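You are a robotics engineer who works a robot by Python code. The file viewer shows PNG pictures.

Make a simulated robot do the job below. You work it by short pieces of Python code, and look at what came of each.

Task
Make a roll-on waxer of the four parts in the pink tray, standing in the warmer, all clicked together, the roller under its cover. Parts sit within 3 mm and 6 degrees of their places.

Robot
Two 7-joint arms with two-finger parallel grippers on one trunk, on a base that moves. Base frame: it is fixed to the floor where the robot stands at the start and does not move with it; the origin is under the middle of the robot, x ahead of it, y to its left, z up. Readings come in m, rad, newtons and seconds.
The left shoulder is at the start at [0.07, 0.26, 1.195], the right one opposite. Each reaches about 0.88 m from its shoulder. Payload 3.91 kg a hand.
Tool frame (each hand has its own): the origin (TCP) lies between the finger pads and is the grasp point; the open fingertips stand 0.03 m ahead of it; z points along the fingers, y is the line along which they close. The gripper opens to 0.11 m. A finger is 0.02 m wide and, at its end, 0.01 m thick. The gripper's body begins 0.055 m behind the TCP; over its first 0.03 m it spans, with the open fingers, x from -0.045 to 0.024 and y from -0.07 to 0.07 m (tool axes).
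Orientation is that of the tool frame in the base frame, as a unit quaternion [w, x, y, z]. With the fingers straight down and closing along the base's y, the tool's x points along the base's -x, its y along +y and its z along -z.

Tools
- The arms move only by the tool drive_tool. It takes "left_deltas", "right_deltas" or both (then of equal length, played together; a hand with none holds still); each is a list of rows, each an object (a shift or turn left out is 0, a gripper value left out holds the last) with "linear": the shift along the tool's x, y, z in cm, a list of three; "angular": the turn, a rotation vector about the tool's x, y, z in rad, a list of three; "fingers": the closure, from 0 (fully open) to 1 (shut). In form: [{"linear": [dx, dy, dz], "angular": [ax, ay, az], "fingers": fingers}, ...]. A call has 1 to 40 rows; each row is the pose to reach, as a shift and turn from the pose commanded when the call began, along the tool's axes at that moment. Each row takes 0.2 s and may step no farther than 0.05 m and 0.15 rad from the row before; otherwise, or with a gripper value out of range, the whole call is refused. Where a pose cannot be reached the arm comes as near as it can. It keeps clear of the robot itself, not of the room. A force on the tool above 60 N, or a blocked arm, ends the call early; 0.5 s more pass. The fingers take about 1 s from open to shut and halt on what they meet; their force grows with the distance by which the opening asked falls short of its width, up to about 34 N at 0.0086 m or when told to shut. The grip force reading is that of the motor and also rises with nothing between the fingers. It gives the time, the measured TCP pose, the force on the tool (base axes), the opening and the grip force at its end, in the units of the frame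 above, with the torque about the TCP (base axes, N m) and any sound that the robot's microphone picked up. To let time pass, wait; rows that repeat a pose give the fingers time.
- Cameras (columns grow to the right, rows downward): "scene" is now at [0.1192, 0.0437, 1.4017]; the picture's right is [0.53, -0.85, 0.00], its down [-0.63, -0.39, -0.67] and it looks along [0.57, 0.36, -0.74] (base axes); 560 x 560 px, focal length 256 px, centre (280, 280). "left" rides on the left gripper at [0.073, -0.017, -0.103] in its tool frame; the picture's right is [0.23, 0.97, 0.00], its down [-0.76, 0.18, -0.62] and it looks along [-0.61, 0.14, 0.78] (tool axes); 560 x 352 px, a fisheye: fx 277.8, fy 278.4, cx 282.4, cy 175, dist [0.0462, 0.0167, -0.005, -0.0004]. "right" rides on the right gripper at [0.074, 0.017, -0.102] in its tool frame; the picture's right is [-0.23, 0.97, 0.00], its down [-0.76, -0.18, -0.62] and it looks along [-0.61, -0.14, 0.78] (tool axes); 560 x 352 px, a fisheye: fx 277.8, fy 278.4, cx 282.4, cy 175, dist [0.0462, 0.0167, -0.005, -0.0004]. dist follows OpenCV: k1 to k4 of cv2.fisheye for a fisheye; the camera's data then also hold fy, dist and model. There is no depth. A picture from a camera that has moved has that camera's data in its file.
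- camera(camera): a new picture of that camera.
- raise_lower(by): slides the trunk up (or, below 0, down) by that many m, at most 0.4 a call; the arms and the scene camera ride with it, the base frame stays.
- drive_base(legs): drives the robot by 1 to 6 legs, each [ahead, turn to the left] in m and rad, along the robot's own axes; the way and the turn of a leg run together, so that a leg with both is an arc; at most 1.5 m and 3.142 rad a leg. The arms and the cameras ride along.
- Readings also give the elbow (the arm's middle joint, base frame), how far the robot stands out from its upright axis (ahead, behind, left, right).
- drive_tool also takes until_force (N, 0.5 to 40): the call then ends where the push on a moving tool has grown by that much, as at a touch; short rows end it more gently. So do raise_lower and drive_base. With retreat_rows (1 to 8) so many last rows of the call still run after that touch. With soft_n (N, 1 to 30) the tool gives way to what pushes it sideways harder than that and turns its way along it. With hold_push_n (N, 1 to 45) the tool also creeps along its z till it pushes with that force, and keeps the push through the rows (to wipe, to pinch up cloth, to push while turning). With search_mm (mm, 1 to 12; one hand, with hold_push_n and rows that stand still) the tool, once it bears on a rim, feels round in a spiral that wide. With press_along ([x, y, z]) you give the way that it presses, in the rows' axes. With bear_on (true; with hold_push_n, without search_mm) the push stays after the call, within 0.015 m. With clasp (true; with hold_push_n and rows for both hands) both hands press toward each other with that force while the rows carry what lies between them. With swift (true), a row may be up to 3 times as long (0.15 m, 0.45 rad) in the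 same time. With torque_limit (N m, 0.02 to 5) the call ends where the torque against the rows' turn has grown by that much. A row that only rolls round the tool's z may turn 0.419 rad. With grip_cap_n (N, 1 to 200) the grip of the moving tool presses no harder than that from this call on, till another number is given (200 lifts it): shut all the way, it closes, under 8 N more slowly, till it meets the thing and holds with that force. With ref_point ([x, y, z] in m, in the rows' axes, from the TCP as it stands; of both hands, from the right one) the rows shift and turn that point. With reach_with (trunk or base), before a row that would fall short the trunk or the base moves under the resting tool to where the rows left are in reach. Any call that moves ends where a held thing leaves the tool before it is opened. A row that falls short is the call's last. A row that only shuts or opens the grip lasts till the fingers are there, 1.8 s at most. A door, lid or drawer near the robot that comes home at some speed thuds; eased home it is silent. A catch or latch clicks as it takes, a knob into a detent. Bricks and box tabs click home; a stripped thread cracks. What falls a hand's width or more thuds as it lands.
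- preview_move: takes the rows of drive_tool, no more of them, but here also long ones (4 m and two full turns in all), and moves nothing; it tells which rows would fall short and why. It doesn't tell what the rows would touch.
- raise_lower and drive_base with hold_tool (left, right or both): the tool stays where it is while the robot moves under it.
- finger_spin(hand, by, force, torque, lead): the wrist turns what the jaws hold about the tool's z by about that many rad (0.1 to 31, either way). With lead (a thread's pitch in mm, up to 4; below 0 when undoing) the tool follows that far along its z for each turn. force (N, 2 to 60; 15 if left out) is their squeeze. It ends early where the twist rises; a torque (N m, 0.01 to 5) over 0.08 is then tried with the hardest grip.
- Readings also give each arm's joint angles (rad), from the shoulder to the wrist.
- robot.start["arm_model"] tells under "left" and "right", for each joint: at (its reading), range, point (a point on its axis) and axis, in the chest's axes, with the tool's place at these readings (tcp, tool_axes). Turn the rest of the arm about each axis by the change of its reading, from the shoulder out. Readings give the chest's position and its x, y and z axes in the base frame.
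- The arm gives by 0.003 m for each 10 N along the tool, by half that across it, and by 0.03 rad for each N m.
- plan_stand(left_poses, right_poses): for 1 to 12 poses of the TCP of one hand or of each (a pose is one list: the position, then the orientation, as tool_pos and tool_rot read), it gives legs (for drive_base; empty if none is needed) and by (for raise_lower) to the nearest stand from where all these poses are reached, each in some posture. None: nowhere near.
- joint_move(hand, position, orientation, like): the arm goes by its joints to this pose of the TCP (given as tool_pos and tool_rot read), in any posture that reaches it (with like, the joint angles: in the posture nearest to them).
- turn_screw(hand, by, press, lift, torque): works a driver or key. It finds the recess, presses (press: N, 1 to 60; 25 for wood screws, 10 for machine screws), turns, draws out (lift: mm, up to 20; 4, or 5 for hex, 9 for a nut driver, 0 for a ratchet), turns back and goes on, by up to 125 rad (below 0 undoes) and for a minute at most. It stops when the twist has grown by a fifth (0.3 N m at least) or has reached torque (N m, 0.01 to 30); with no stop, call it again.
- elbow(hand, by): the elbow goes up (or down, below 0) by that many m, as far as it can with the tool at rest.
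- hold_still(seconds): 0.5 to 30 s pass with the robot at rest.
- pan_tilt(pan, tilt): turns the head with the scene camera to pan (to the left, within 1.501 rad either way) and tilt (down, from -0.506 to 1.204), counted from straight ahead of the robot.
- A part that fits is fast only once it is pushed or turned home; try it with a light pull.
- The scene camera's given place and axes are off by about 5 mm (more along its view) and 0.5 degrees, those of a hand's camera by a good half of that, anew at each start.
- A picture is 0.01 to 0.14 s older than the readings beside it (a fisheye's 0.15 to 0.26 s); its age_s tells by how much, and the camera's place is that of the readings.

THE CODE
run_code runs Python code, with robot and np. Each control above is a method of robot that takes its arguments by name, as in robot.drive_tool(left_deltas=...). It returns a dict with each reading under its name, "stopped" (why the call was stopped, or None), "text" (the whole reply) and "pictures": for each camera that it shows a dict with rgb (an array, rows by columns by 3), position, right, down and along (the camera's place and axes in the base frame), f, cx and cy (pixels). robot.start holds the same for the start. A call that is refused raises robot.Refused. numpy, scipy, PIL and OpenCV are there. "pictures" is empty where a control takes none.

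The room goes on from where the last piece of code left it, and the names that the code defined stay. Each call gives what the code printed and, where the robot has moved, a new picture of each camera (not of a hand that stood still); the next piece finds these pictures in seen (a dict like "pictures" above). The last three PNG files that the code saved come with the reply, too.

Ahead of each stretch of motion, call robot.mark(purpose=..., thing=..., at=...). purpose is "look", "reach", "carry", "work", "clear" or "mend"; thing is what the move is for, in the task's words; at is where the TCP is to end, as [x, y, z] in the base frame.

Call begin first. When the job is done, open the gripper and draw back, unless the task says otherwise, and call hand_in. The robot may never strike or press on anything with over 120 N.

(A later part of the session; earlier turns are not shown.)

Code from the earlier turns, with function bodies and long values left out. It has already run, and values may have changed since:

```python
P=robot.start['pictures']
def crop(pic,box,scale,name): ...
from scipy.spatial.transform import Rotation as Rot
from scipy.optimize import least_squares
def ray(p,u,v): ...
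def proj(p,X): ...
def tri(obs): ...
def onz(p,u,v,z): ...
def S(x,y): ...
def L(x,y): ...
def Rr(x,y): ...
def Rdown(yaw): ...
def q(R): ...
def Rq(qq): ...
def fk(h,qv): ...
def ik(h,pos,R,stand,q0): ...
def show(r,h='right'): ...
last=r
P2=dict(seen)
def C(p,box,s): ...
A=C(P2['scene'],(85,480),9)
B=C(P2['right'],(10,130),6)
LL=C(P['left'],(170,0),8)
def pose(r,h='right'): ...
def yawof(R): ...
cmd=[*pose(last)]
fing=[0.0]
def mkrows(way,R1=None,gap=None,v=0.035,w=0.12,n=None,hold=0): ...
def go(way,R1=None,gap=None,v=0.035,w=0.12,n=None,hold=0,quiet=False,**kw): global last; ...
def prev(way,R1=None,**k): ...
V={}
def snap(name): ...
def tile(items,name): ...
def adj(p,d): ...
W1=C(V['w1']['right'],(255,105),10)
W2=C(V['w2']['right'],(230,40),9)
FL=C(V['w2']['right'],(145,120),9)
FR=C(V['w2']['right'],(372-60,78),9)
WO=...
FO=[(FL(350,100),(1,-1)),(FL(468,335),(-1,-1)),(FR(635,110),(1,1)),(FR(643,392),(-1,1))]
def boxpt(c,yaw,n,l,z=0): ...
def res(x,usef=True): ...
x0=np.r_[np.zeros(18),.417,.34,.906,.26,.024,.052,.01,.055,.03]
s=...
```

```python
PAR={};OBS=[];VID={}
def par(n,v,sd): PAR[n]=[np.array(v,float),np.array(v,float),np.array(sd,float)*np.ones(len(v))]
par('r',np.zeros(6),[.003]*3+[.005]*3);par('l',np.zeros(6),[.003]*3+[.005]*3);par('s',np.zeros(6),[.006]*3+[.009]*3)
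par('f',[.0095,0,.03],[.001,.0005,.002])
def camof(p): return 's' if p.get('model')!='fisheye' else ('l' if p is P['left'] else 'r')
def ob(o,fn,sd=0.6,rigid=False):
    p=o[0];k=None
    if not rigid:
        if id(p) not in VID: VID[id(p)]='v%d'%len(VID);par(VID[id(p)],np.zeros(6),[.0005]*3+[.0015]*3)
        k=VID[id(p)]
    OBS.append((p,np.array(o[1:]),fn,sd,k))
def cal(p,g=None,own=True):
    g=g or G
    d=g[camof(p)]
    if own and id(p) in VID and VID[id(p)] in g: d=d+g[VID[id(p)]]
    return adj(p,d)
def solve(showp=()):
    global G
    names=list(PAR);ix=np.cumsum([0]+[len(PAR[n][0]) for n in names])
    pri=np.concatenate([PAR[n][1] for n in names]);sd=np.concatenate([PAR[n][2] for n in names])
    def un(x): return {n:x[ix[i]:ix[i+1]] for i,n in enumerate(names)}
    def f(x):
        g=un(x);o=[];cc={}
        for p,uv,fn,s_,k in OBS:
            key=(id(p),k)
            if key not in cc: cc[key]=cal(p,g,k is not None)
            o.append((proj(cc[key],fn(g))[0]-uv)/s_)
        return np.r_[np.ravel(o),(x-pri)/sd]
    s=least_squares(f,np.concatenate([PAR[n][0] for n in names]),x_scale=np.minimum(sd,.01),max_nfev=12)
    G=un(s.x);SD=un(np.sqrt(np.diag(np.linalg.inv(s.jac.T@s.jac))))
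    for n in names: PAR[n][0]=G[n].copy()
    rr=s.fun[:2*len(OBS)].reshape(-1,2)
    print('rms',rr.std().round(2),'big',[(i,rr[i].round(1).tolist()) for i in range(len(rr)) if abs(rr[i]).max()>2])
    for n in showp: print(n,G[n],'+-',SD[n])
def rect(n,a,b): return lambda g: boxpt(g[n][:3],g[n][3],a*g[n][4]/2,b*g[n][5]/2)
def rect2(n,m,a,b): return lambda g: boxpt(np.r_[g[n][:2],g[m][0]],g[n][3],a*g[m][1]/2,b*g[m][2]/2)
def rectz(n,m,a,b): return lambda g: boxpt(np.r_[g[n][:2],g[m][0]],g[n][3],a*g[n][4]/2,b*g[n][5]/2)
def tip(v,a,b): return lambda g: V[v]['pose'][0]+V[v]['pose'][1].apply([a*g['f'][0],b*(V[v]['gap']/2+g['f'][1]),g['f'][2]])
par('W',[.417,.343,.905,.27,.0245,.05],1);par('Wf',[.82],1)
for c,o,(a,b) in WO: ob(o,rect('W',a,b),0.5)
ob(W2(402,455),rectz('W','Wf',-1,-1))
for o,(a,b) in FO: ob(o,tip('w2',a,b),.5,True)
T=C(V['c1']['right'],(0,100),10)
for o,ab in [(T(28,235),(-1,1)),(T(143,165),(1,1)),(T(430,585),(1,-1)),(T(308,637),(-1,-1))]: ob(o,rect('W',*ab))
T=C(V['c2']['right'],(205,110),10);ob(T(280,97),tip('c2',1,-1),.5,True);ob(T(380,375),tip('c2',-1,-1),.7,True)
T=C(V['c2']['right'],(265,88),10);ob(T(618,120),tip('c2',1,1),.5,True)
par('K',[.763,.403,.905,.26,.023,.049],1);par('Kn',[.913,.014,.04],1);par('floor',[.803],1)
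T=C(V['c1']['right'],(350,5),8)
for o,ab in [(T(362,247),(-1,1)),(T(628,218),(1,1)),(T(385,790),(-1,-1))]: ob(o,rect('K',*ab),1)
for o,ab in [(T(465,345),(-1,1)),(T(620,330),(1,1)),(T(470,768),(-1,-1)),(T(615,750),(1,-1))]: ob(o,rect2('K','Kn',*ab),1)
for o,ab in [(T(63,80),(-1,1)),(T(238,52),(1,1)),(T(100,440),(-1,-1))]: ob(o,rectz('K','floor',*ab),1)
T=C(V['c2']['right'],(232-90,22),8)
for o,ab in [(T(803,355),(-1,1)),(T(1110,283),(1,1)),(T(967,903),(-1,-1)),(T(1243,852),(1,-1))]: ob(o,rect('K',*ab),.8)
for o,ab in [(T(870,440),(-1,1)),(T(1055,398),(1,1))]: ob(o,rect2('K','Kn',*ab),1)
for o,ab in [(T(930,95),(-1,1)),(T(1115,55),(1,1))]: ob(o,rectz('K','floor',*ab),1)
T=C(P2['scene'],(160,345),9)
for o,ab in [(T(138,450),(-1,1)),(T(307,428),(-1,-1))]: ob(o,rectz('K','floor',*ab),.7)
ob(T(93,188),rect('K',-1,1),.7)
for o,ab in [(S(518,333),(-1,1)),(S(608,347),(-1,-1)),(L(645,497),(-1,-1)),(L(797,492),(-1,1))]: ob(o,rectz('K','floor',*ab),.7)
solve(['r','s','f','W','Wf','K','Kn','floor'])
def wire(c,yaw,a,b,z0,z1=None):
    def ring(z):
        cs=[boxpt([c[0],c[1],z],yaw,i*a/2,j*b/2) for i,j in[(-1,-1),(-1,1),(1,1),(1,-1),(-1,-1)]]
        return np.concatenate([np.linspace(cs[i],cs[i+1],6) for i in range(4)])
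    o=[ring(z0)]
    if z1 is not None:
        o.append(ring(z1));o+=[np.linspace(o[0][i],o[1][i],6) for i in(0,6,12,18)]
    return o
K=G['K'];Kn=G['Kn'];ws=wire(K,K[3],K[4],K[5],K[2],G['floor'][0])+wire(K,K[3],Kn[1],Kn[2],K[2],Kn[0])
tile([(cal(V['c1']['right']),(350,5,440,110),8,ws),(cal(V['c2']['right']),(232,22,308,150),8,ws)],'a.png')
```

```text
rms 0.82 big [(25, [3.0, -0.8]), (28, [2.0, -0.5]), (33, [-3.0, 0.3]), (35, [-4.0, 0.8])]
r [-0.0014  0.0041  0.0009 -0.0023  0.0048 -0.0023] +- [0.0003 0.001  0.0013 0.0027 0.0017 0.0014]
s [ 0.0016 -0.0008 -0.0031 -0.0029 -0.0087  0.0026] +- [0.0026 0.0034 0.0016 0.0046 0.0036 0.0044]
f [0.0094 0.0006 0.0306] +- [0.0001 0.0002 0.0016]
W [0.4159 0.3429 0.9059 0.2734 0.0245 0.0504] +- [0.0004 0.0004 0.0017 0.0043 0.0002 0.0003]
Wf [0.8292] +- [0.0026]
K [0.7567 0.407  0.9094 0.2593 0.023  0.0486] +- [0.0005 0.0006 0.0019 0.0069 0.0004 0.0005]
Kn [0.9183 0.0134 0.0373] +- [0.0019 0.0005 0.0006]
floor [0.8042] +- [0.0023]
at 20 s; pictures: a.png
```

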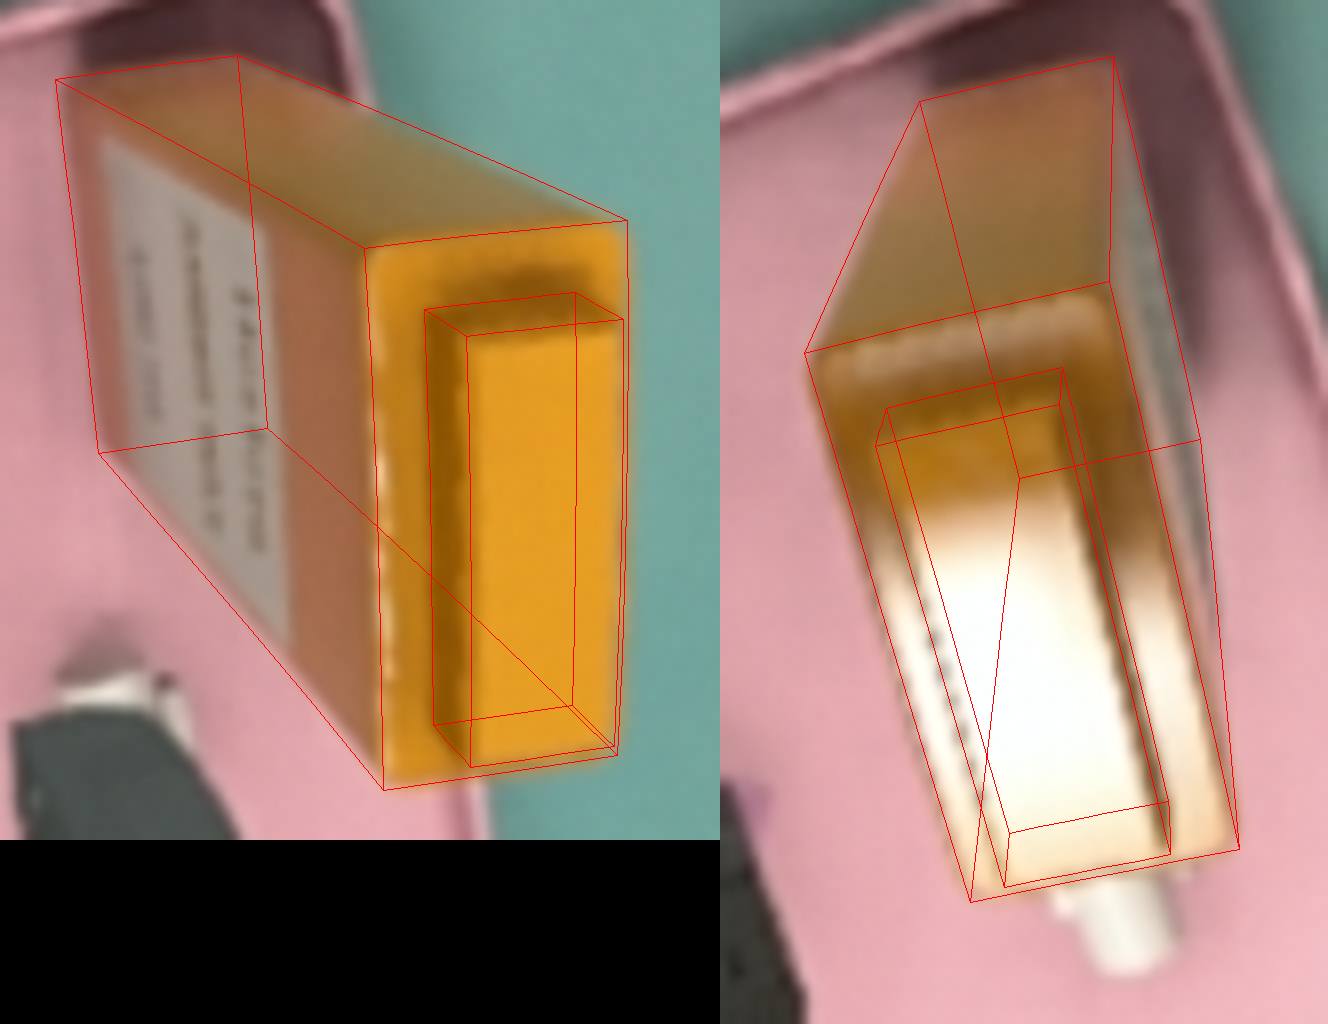

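```python
def tip(v,a,b):
    if 'fo'+v not in PAR: par('fo'+v,[0],.001)
    return lambda g: V[v]['pose'][0]+V[v]['pose'][1].apply([a*g['f'][0],g['fo'+v][0]+b*(V[v]['gap']/2+g['f'][1]),g['f'][2]])
OBS[:]=[o for o in OBS if o[4] is not None]
for o,(a,b) in FO: ob(o,tip('w2',a,b),.5,True)
T=C(V['c2']['right'],(205,110),10);ob(T(280,97),tip('c2',1,-1),.5,True);ob(T(380,375),tip('c2',-1,-1),.7,True)
T=C(V['c2']['right'],(265,88),10);ob(T(618,120),tip('c2',1,1),.5,True)
T=C(V['c1']['right'],(85,115),10);ob(T(1258,100),tip('c1',1,-1),.5,True);ob(T(1376,375),tip('c1',-1,-1),.7,True)
solve(['r','s','f','fow2','foc1','foc2','W','Wf','K','Kn','floor'])
for v in ['w1','w2','c1','c2']: print(v,G[VID[id(V[v]['right'])]])
for v in V:
    p,R=V[v]['pose'];c=V[v]['right'];print(R.inv().apply(c['position']-p),R.inv().apply(c['along']))
```

```text
rms 0.53 big []
r [ 0.0003  0.0037  0.001  -0.0037  0.0015 -0.0018] +- [0.0006 0.001  0.0013 0.0027 0.0018 0.0013]
s [ 0.0014 -0.0007 -0.003  -0.0024 -0.0079  0.003 ] +- [0.0026 0.0034 0.0016 0.0046 0.0036 0.0044]
f [0.0094 0.0006 0.0304] +- [0.0001 0.0002 0.0016]
fow2 [0.0005] +- [0.0005]
foc1 [-0.0006] +- [0.0005]
foc2 [0.0021] +- [0.0005]
W [0.4167 0.3432 0.9055 0.2712 0.0245 0.0505] +- [0.0005 0.0004 0.0017 0.0043 0.0002 0.0003]
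Wf [0.8291] +- [0.0026]
K [0.7579 0.407  0.9091 0.2579 0.023  0.0486] +- [0.0007 0.0006 0.0019 0.0069 0.0004 0.0005]
Kn [0.9181 0.0134 0.0373] +- [0.0019 0.0005 0.0006]
floor [0.804] +- [0.0023]
w1 [ 0.0006 -0.0003  0.      0.0007  0.0014 -0.0001]
w2 [-0.      0.0002  0.0001 -0.0005  0.0001  0.0003]
c1 [-0.0002 -0.0003 -0.0002  0.0001 -0.0003 -0.0009]
c2 [ 0.0002  0.0005  0.0003 -0.0009  0.     -0.0002]
[ 0.0755  0.0161 -0.1018] [-0.6092 -0.1442  0.7798]
[ 0.0736  0.0172 -0.102 ] [-0.6064 -0.1407  0.7826]
[ 0.0738  0.0159 -0.1024] [-0.6075 -0.1395  0.782 ]
[ 0.074   0.019  -0.1021] [-0.6073 -0.142   0.7816]
at 20 s; pictures: none, as the robot has not moved
```

```python
def camR(c):
    M=np.array([c['right'],c['down'],c['along']]).T;return Rot.from_matrix(M)
for v in V:
    p,R=V[v]['pose'];pc,Rc=V[v]['cmd'];c=V[v]['right']
    print(v,'cam in cmd',Rc.inv().apply(c['position']-pc),(Rc.inv()*camR(c)).as_rotvec(),'| tcp in cmd',Rc.inv().apply(p-pc),(Rc.inv()*R).as_rotvec(),'| cam in tcp',(R.inv()*camR(c)).as_rotvec())
for v in V: print(V[v]['scene']['position'],V[v]['scene']['along'],V[v]['scene']['right'])
print(seen['right']['position'],V['c2']['right']['position'])
a=robot.camera(camera='right');print(a['text'],a['pictures']['right']['position'])
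```

```text
w1 cam in cmd [ 0.074   0.017  -0.1028] [-0.4766 -0.6038  1.724 ] | tcp in cmd [-0.0012  0.0011 -0.0007] [ 0.0003  0.004  -0.0018] | cam in tcp [-0.4799 -0.607   1.7253]
w2 cam in cmd [ 0.0756  0.0186 -0.1021] [-0.4802 -0.6076  1.7159] | tcp in cmd [ 0.0014  0.0013 -0.0005] [ 0.0035 -0.0052 -0.003 ] | cam in tcp [-0.4773 -0.6019  1.7208]
c1 cam in cmd [ 0.0747  0.0188 -0.1024] [-0.4806 -0.6076  1.7215] | tcp in cmd [ 0.0005  0.0024 -0.0003] [ 0.0048 -0.0037 -0.0002] | cam in tcp [-0.4807 -0.6011  1.724 ]
c2 cam in cmd [ 0.0745  0.0178 -0.1041] [-0.4782 -0.601   1.7215] | tcp in cmd [ 0.0007 -0.001  -0.0019] [-0.0016  0.0012 -0.0014] | cam in tcp [-0.4779 -0.6037  1.722 ]
[0.191  0.1    1.3557] [ 0.9385  0.0438 -0.3425] [ 0.0467 -0.9989  0.0002]
[0.191  0.1001 1.3559] [ 0.9385  0.0438 -0.3425] [ 0.0467 -0.9989  0.0003]
[0.1911 0.0999 1.3557] [ 0.9385  0.0438 -0.3425] [ 0.0467 -0.9989  0.0001]
[0.191  0.1    1.3557] [ 0.9385  0.0438 -0.3424] [ 0.0467 -0.9989  0.0002]
[0.762  0.4796 1.0691] [0.762  0.4796 1.0691]
taken [0.762  0.4796 1.0691]
at 20 s; pictures: none, as the robot has not moved
```

```python
smp=[(V[v]['pose'],V[v]['right']) for v in V]+[(pose(robot.start),P['right'])]
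MP=np.mean([R.inv().apply(c['position']-p) for (p,R),c in smp],0)
MR=Rot.concatenate([R.inv()*camR(c) for (p,R),c in smp]).mean()
print(MP,MR.as_rotvec())
def tp(c):
    R=camR(c)*MR.inv();return np.array(c['position'])-R.apply(MP),R
for v in V: V[v]['raw']=V[v]['pose'];V[v]['pose']=tp(V[v]['right'])
def snap(name):
    a=robot.camera(camera='right')['pictures']['right'];b=robot.camera(camera='scene')['pictures']['scene']
    V[name]={'right':a,'scene':b,'raw':pose(last),'pose':tp(a),'cmd':list(cmd),'gap':last['right_finger_gap']}
    p,R=tp(a);print(name,'tool',p,'yaw',round(yawof(R),4),'off cmd mm',((p-cmd[0])*1e3).round(1),'mrad',((R*cmd[1].inv()).as_rotvec()*1e3).round(1))
for v in V:
    p,R=V[v]['pose'];print(v,((p-V[v]['cmd'][0])*1e3).round(1),((R*V[v]['cmd'][1].inv()).as_rotvec()*1e3).round(1))
for n in ['fow2','foc1','foc2']: PAR[n][2][:]=.0002
solve(['r','s','f','fow2','foc1','foc2','W','Wf','K','Kn','floor'])
```

```text
[ 0.0743  0.0168 -0.1021] [-0.4792 -0.6029  1.7234]
w1 [ 0.1 -0.1  0.6] [-1.5  1.6 -1.2]
w2 [1.4 1.2 0.3] [-4.6  3.7  5.4]
c1 [1.7 0.5 0.6] [-4.1  1.7  0.3]
c2 [1.  0.7 1.9] [1.6 0.5 2.2]
rms 0.53 big []
r [ 0.0004  0.004   0.0011 -0.0033  0.0011 -0.0027] +- [0.0003 0.001  0.0013 0.0027 0.0017 0.0013]
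s [ 0.0014 -0.001  -0.0028 -0.0026 -0.0077  0.003 ] +- [0.0026 0.0034 0.0016 0.0046 0.0036 0.0044]
f [0.0094 0.0007 0.0304] +- [0.0001 0.0002 0.0016]
fow2 [0.0001] +- [0.0002]
foc1 [-0.] +- [0.0002]
foc2 [0.] +- [0.0002]
W [0.4167 0.343  0.9058 0.2717 0.0245 0.0504] +- [0.0005 0.0004 0.0017 0.0043 0.0002 0.0003]
Wf [0.8294] +- [0.0026]
K [0.7578 0.4068 0.9093 0.2583 0.023  0.0485] +- [0.0005 0.0006 0.0019 0.0069 0.0004 0.0005]
Kn [0.9182 0.0134 0.0372] +- [0.0019 0.0005 0.0006]
floor [0.8041] +- [0.0023]
at 20 s; pictures: none, as the robot has not moved
```

```python
K=G['K'];off=np.array([.001,.0006,.0015])
tgt=np.array([K[0],K[1],0.922])
robot.mark(purpose='reach',thing='wax cartridge',at=tgt.tolist())
r=go([tgt-off+[0.001,-0.0005,0.022],tgt-off],Rdown(K[3]-np.pi/2),gap=0.036,v=0.015,hold=1);snap('c3')
def grip(f=1.0,**kw):
    global last
    r=robot.drive_tool(right_deltas=[{'fingers':f}],**kw);last=r;fing[0]=f;show(r);return r
if not r['stopped'] and np.linalg.norm(V['c3']['pose'][0]-tgt)<0.002:
    r=grip();snap('c4')
    crop(V['c4']['right'],(140,0,420,250),4,'a.png')
```

```text
t 20.7 stop None
  tool_pos [0.7577, 0.4072, 0.9205]
  tool_rot [0.0, 0.609, 0.794, 0.001]
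  force [-0.6, 0.3, -0.2]
  ft_torque [0.04, -0.01, 0.04]
  finger_gap 0.0359
  grip_force 0.0
  joint angles [2.047, 0.677, -2.395, 1.159, -1.241, 0.536, -1.817]
  right joints allow a turn about the tool's z of: [4.887, -1.222]
  robot x, y, heading: [0.0755, 0.0492, 1.166]
  chest position: [0.0756, 0.05, 1.1048]
  err mm [ 0.9  1.  -0. ] rot mrad [ 1.6 -1.2  3.9]
c3 tool [0.7576 0.4076 0.921 ] yaw -1.3085 off cmd mm [0.8 1.5 0.5] mrad [ 3.3 -0.6  4. ]
t 21.3 stop None
  tool_pos [0.7576, 0.4073, 0.9205]
  tool_rot [-0.001, 0.609, 0.794, 0.002]
  force [-0.2, -0.1, 0.0]
  ft_torque [-0.02, 0.02, -0.01]
  finger_gap 0.0236
  grip_force 33.9
  joint angles [2.047, 0.677, -2.396, 1.159, -1.241, 0.536, -1.819]
  right joints allow a turn about the tool's z of: [4.887, -1.222]
  robot x, y, heading: [0.0755, 0.0492, 1.166]
  chest position: [0.0754, 0.0501, 1.1048]
c4 tool [0.7575 0.4078 0.9211] yaw -1.3084 off cmd mm [0.6 1.6 0.6] mrad [ 3.5 -0.5  4.1]
at 21 s; pictures: scene, right, a.png
```

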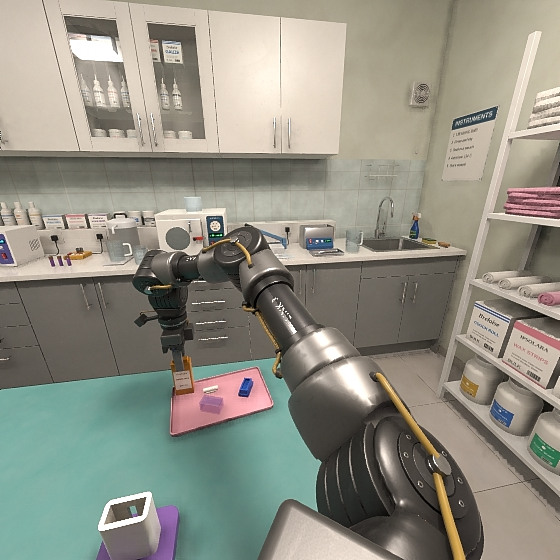

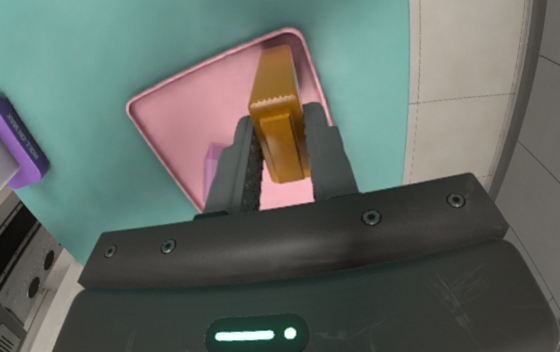

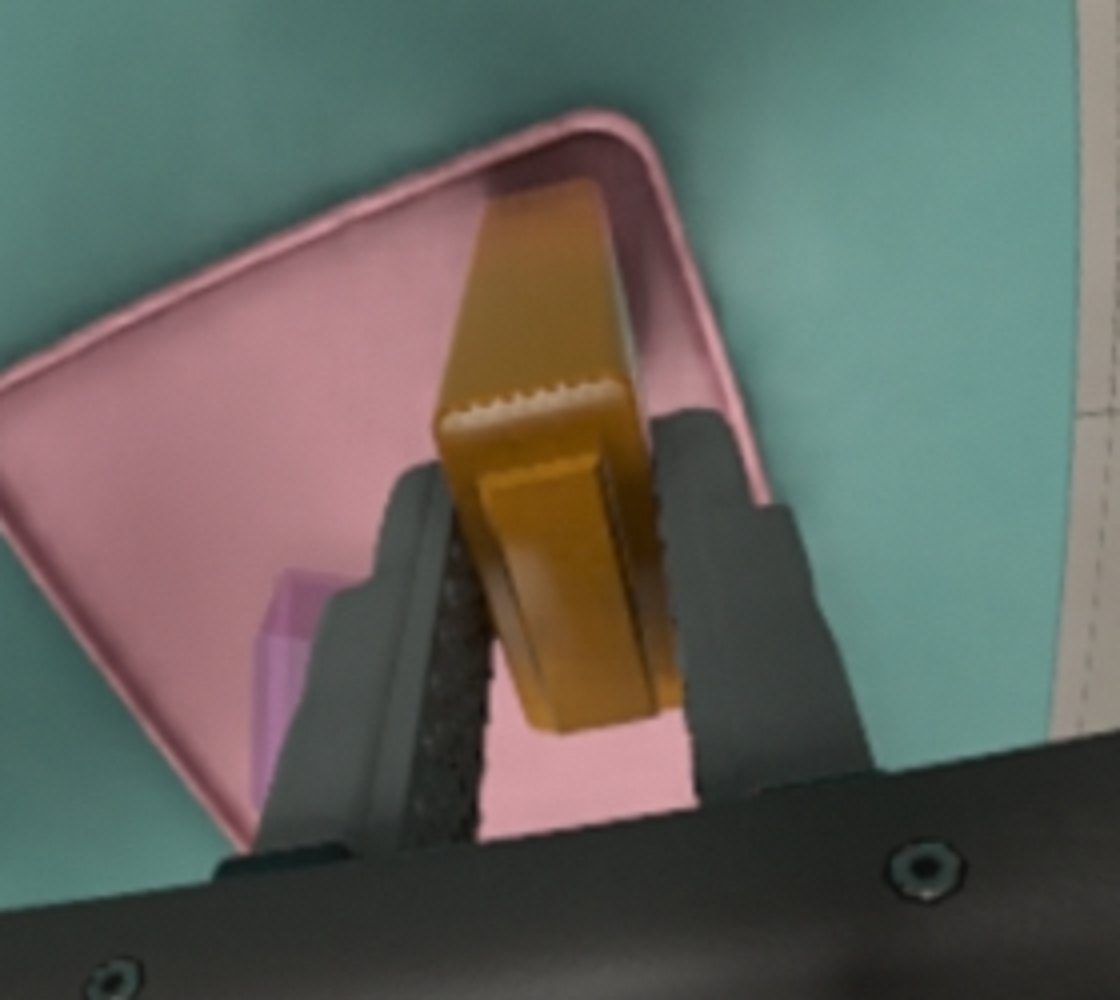

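```python
W=G['W'];pg,Rg=V['c4']['pose']
tgt=np.array([W[0]-0.0003,W[1]+0.001,1.031])
robot.mark(purpose='carry',thing='wax cartridge',at=[W[0],W[1],0.946])
off=np.array([.0012,.001,.0003])
r=go([cmd[0]+[0,0,0.03],[0.70,0.396,1.0],[0.52,0.362,1.042],tgt-off],Rdown(W[3]-np.pi/2-0.003),hold=2);snap('c5')
def held(ws,v0,v1):
    p0,R0=V[v0]['pose'];p1,R1=V[v1]['pose'];return [p1+(R1*R0.inv()).apply(np.array(w)-p0) for w in ws]
K=G['K'];Kn=G['Kn'];wsK=wire(K,K[3],K[4],K[5],K[2],G['floor'][0])+wire(K,K[3],Kn[1],Kn[2],K[2],Kn[0])
ws=held(wsK,'c4','c5')+wire(W,W[3],W[4],W[5],W[2])
tile([(cal(V['c5']['right']),(225,10,335,195),6,ws),(V['c5']['right'],(225,10,335,195),6)],'a.png')
tile([(cal(V['c5']['scene']),(70,420,180,550),6,ws),(V['c5']['scene'],(70,420,180,550),6)],'b.png')
```

```text
t 24.8 stop None
  tool_pos [0.417, 0.3432, 1.0316]
  tool_rot [0.001, 0.605, 0.796, -0.003]
  force [-0.7, 0.2, -0.3]
  ft_torque [-0.02, -0.04, -0.01]
  finger_gap 0.0236
  grip_force 34.3
  joint angles [2.405, 0.517, -1.993, 2.232, -1.14, 0.581, -0.557]
  right joints allow a turn about the tool's z of: [3.491, -2.443]
  robot x, y, heading: [0.0755, 0.0492, 1.166]
  chest position: [0.0754, 0.05, 1.1047]
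  err mm [1.8 0.2 0.9] rot mrad [-6.   2.   2.3]
c5 tool [0.416  0.3437 1.0305] yaw -1.3002 off cmd mm [ 0.7  0.7 -0.2] mrad [-4.1  1.8  1.9]
at 25 s; pictures: scene, right, a.png, b.png
```

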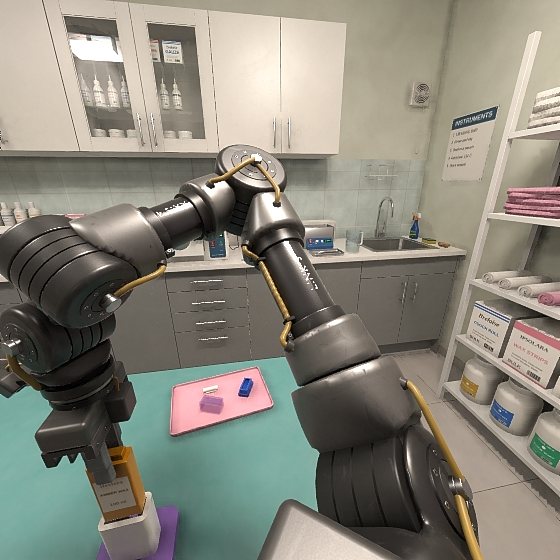

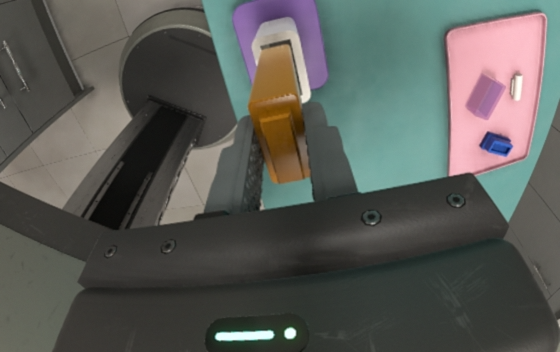

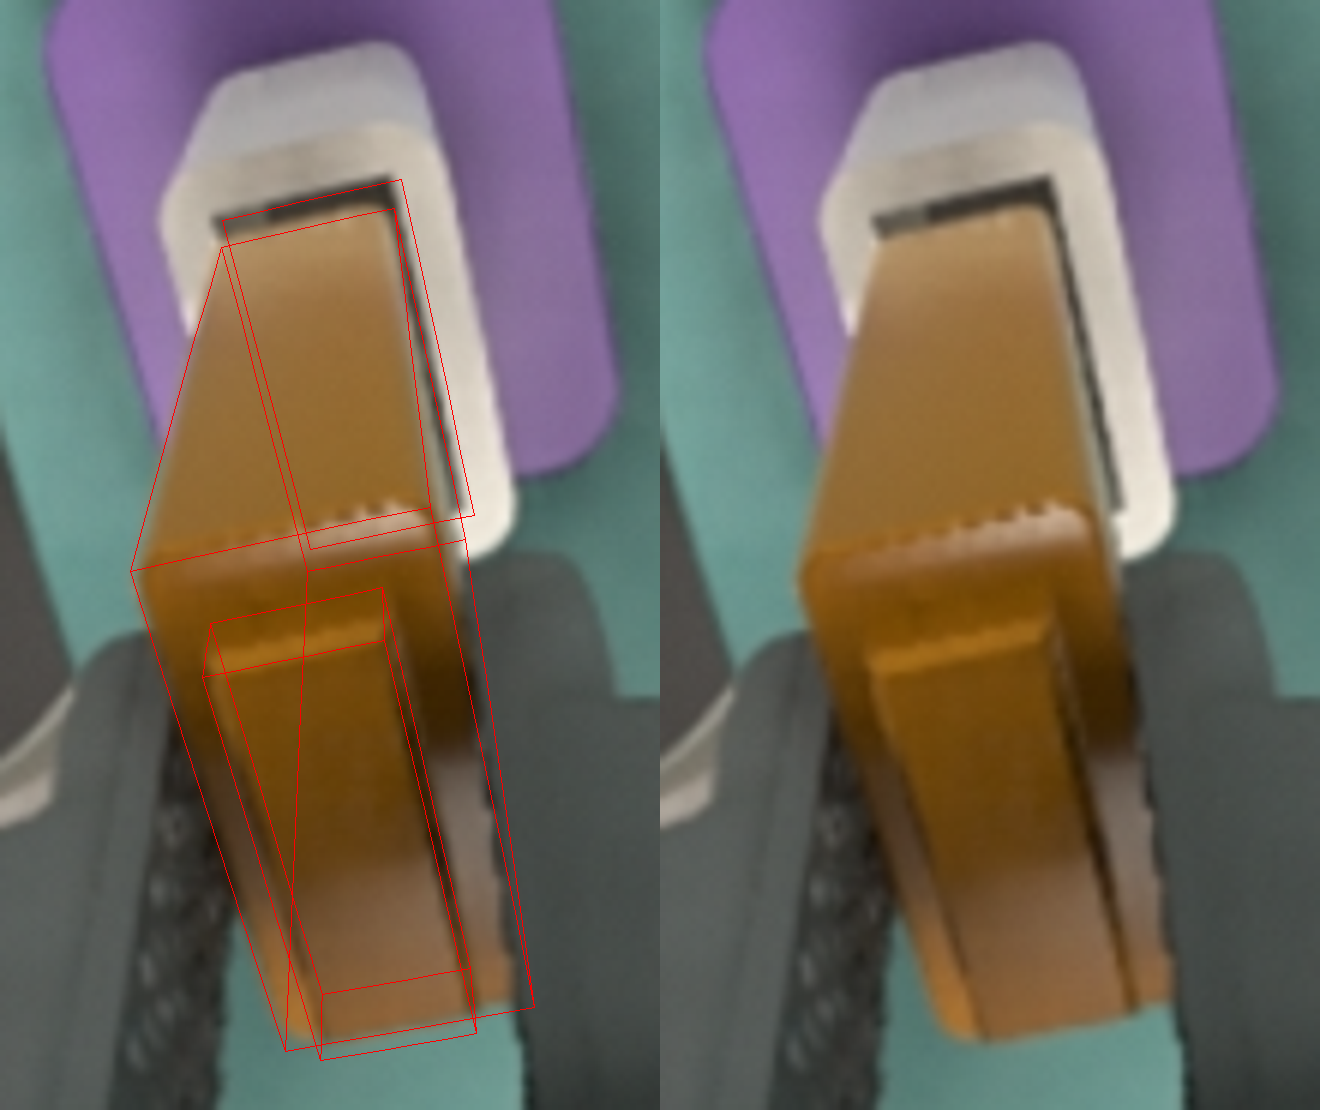

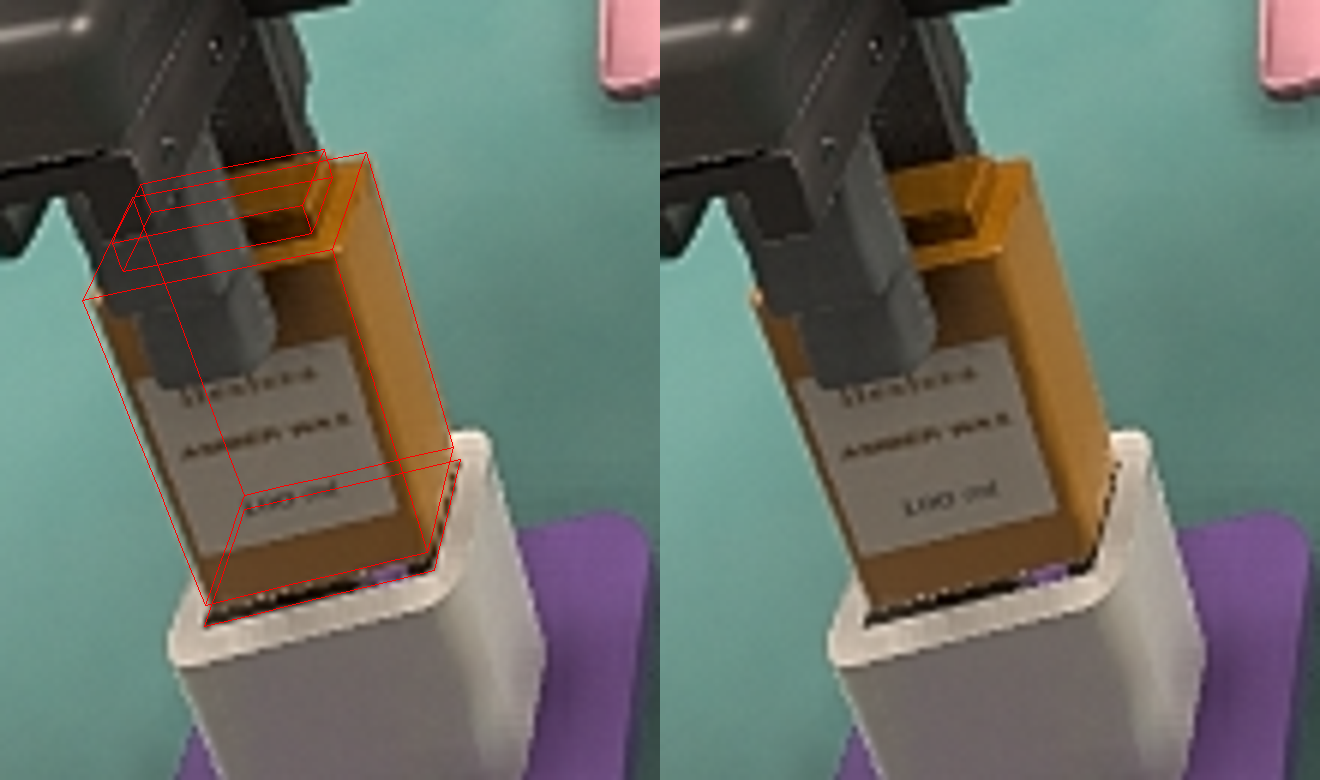

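```python
T=C(V['c5']['right'],(225-110,10),6)
for o,ab in [(T(871,217),(-1,1)),(T(1052,175),(1,1)),(T(1125,508),(1,-1))]: ob(o,rect('W',*ab),.4)
solve(['r','W','Wf','K','Kn','floor'])
def truepose(v):
    c0=cal(V[v]['right'],own=False);c1=cal(V[v]['right']);dR=camR(c1)*camR(c0).inv();p,R=V[v]['pose']
    return c1['position']+dR.apply(p-c0['position']),dR*R
p5,R5=truepose('c5');print(p5,V['c5']['pose'][0])
bt=Rg.inv().apply(np.array([K[0],K[1],0.8041])-pg);print('bottom in tool',bt)
b=p5+R5.apply(bt);W=G['W'];d=b-W[:3];print(b,d,Rot.from_euler('z',-W[3]).apply(d),'tilt',(R5*Rg.inv()).as_rotvec())
```

```text
rms 0.53 big []
r [ 0.0004  0.004   0.0011 -0.0032  0.0017 -0.0025] +- [0.0003 0.001  0.0013 0.0026 0.0017 0.0013]
W [0.4164 0.3432 0.9058 0.273  0.0246 0.0503] +- [0.0004 0.0004 0.0017 0.0038 0.0002 0.0002]
Wf [0.8294] +- [0.0026]
K [0.7578 0.4068 0.9092 0.2581 0.0231 0.0486] +- [0.0005 0.0006 0.0019 0.0069 0.0004 0.0005]
Kn [0.9181 0.0134 0.0373] +- [0.0019 0.0005 0.0006]
floor [0.8039] +- [0.0023]
[0.4168 0.3433 1.0307] [0.416  0.3437 1.0305]
bottom in tool [-0.0014 -0.0001  0.117 ]
[0.417  0.3413 0.9137] [ 0.0006 -0.0019  0.0079] [ 0.0001 -0.002   0.0079] tilt [-0.0084  0.001   0.0085]
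at 25 s; pictures: none, as the robot has not moved
```

```python
lv=np.array([-np.sin(W[3]),np.cos(W[3]),0]);nv=np.array([np.cos(W[3]),np.sin(W[3]),0])
robot.mark(purpose='carry',thing='wax cartridge',at=[W[0],W[1],0.946])
p1=cmd[0]+lv*0.0011+[0,0,-0.004]
r=go([p1],Rot.from_rotvec([0.006,0,0])*cmd[1],n=2,quiet=True)
r=go([[p1[0],p1[1],0.940]],n=18,until_force=5);snap('c6')
tile([(V['c6']['right'],(205,10,355,215),4),(V['c6']['scene'],(70,430,180,560),6)],'a.png')
```

```text
err mm [ 1.8  0.7 -1.2] rot mrad [-3.6  3.2  2.3]
t 29.9 stop stopped in row 17 (right hand): the force on the tool changed by as much as was asked; the commanded pose now lies on the row's line, as far along as the tool got
  tool_pos [0.4156, 0.3443, 0.9489]
  tool_rot [-0.002, 0.605, 0.796, 0.0]
  force [1.0, -0.6, -0.4]
  ft_torque [-0.04, -0.04, 0.03]
  finger_gap 0.0236
  grip_force 34.0
  joint angles [2.222, 0.499, -2.047, 2.302, -1.089, 0.33, -0.499]
  right joints allow a turn about the tool's z of: [3.491, -2.443]
  robot x, y, heading: [0.0755, 0.0492, 1.166]
  chest position: [0.0754, 0.0499, 1.1049]
  stopped in row 17 (right hand): the force on the tool changed by as much as was asked; the commanded pose now lies on the row's line, as far along as the tool got
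  err mm [0.7 0.2 8.9] rot mrad [-3.6  3.2  2.3]
c6 tool [0.4153 0.3452 0.9491] yaw -1.3017 off cmd mm [-0.3  0.9  0.2] mrad [-2.5  3.   0.4]
at 30 s; pictures: scene, right, a.png
```

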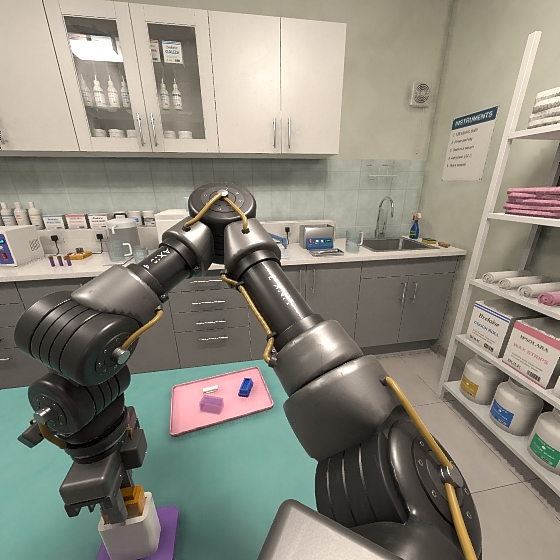

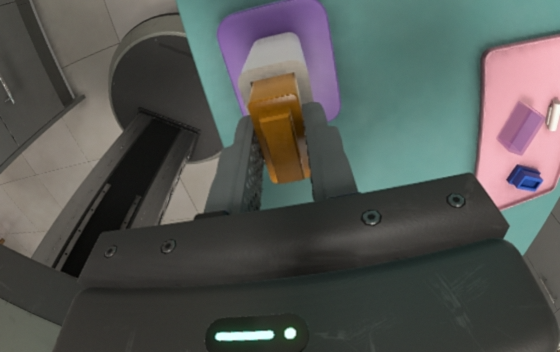

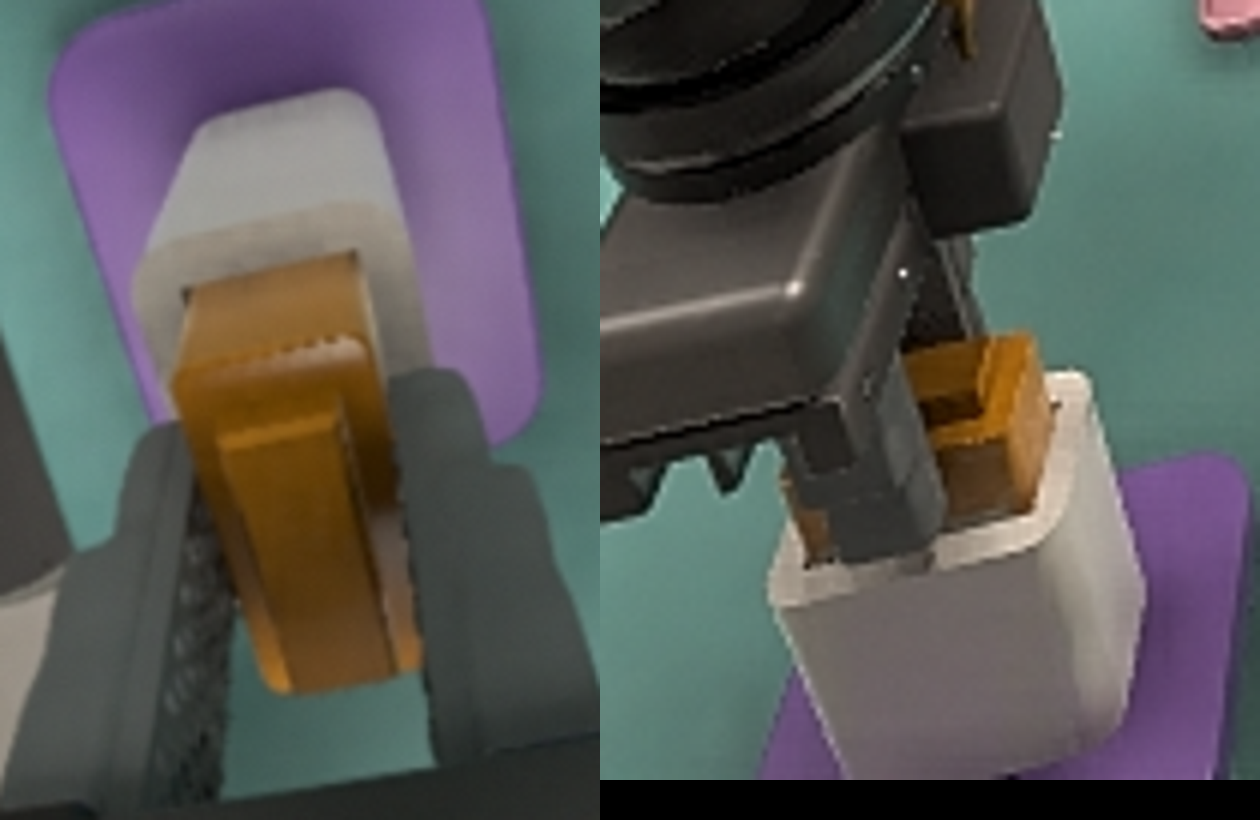

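```python
cmd[0]=np.array([p1[0],p1[1],0.949])
robot.mark(purpose='work',thing='wax cartridge',at=[W[0],W[1],0.946])
r=go([cmd[0]+[0.0004,-0.0003,-0.011]],n=8,until_force=20);snap('c7')
tile([(V['c7']['right'],(205,10,355,215),4),(V['c7']['scene'],(70,430,180,560),6)],'a.png')
```

```text
t 31.9 stop stopped in row 8 (right hand): the force on the tool changed by as much as was asked; the commanded pose now lies on the row's line, as far along as the tool got
  tool_pos [0.4156, 0.3444, 0.9488]
  tool_rot [-0.001, 0.605, 0.796, 0.0]
  force [-0.5, -2.2, 0.4]
  ft_torque [-0.09, 0.0, 0.0]
  finger_gap 0.0231
  grip_force 34.2
  joint angles [2.218, 0.501, -2.044, 2.299, -1.094, 0.332, -0.501]
  right joints allow a turn about the tool's z of: [3.491, -2.443]
  robot x, y, heading: [0.0755, 0.0492, 1.166]
  chest position: [0.0743, 0.0486, 1.1051]
  stopped in row 8 (right hand): the force on the tool changed by as much as was asked; the commanded pose now lies on the row's line, as far along as the tool got
  err mm [ 0.3  0.6 10.8] rot mrad [-4.8  1.6  2.3]
c7 tool [0.4154 0.3453 0.9491] yaw -1.3016 off cmd mm [-0.2  0.9  0.3] mrad [-3.5  2.5  0.4]
at 32 s; pictures: scene, a.png
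```

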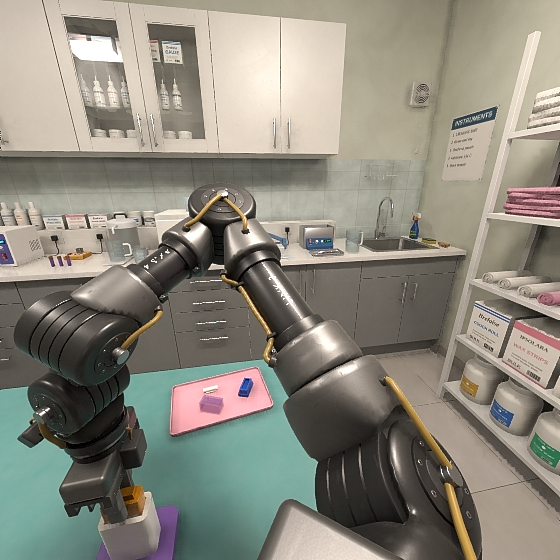

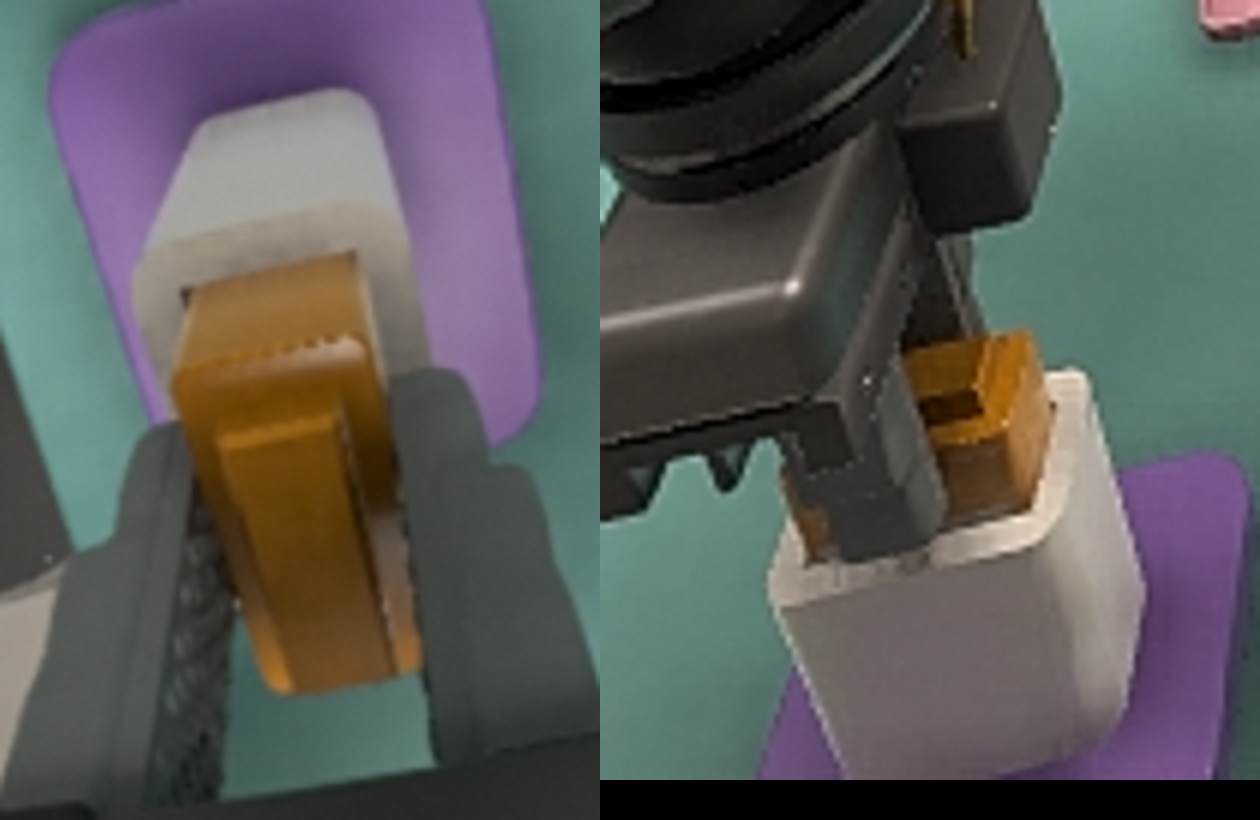

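```python
tile([(V['c1']['right'],(328,155,385,200),12,None,.7),(V['c2']['right'],(255,175,312,220),12,None,.7)],'a.png')
tile([(V['c5']['right'],(474,124,519,164),12,None,.7),(V['c6']['right'],(501,157,546,197),12,None,.7),(V['c6']['scene'],(232,372,260,402),14,None,.7)],'b.png')
tile([(V['c5']['right'],(460,65,530,125),11),(V['c6']['scene'],(195,380,230,418),18)],'c.png')
```

```text
at 32 s; pictures: a.png, b.png, c.png
```

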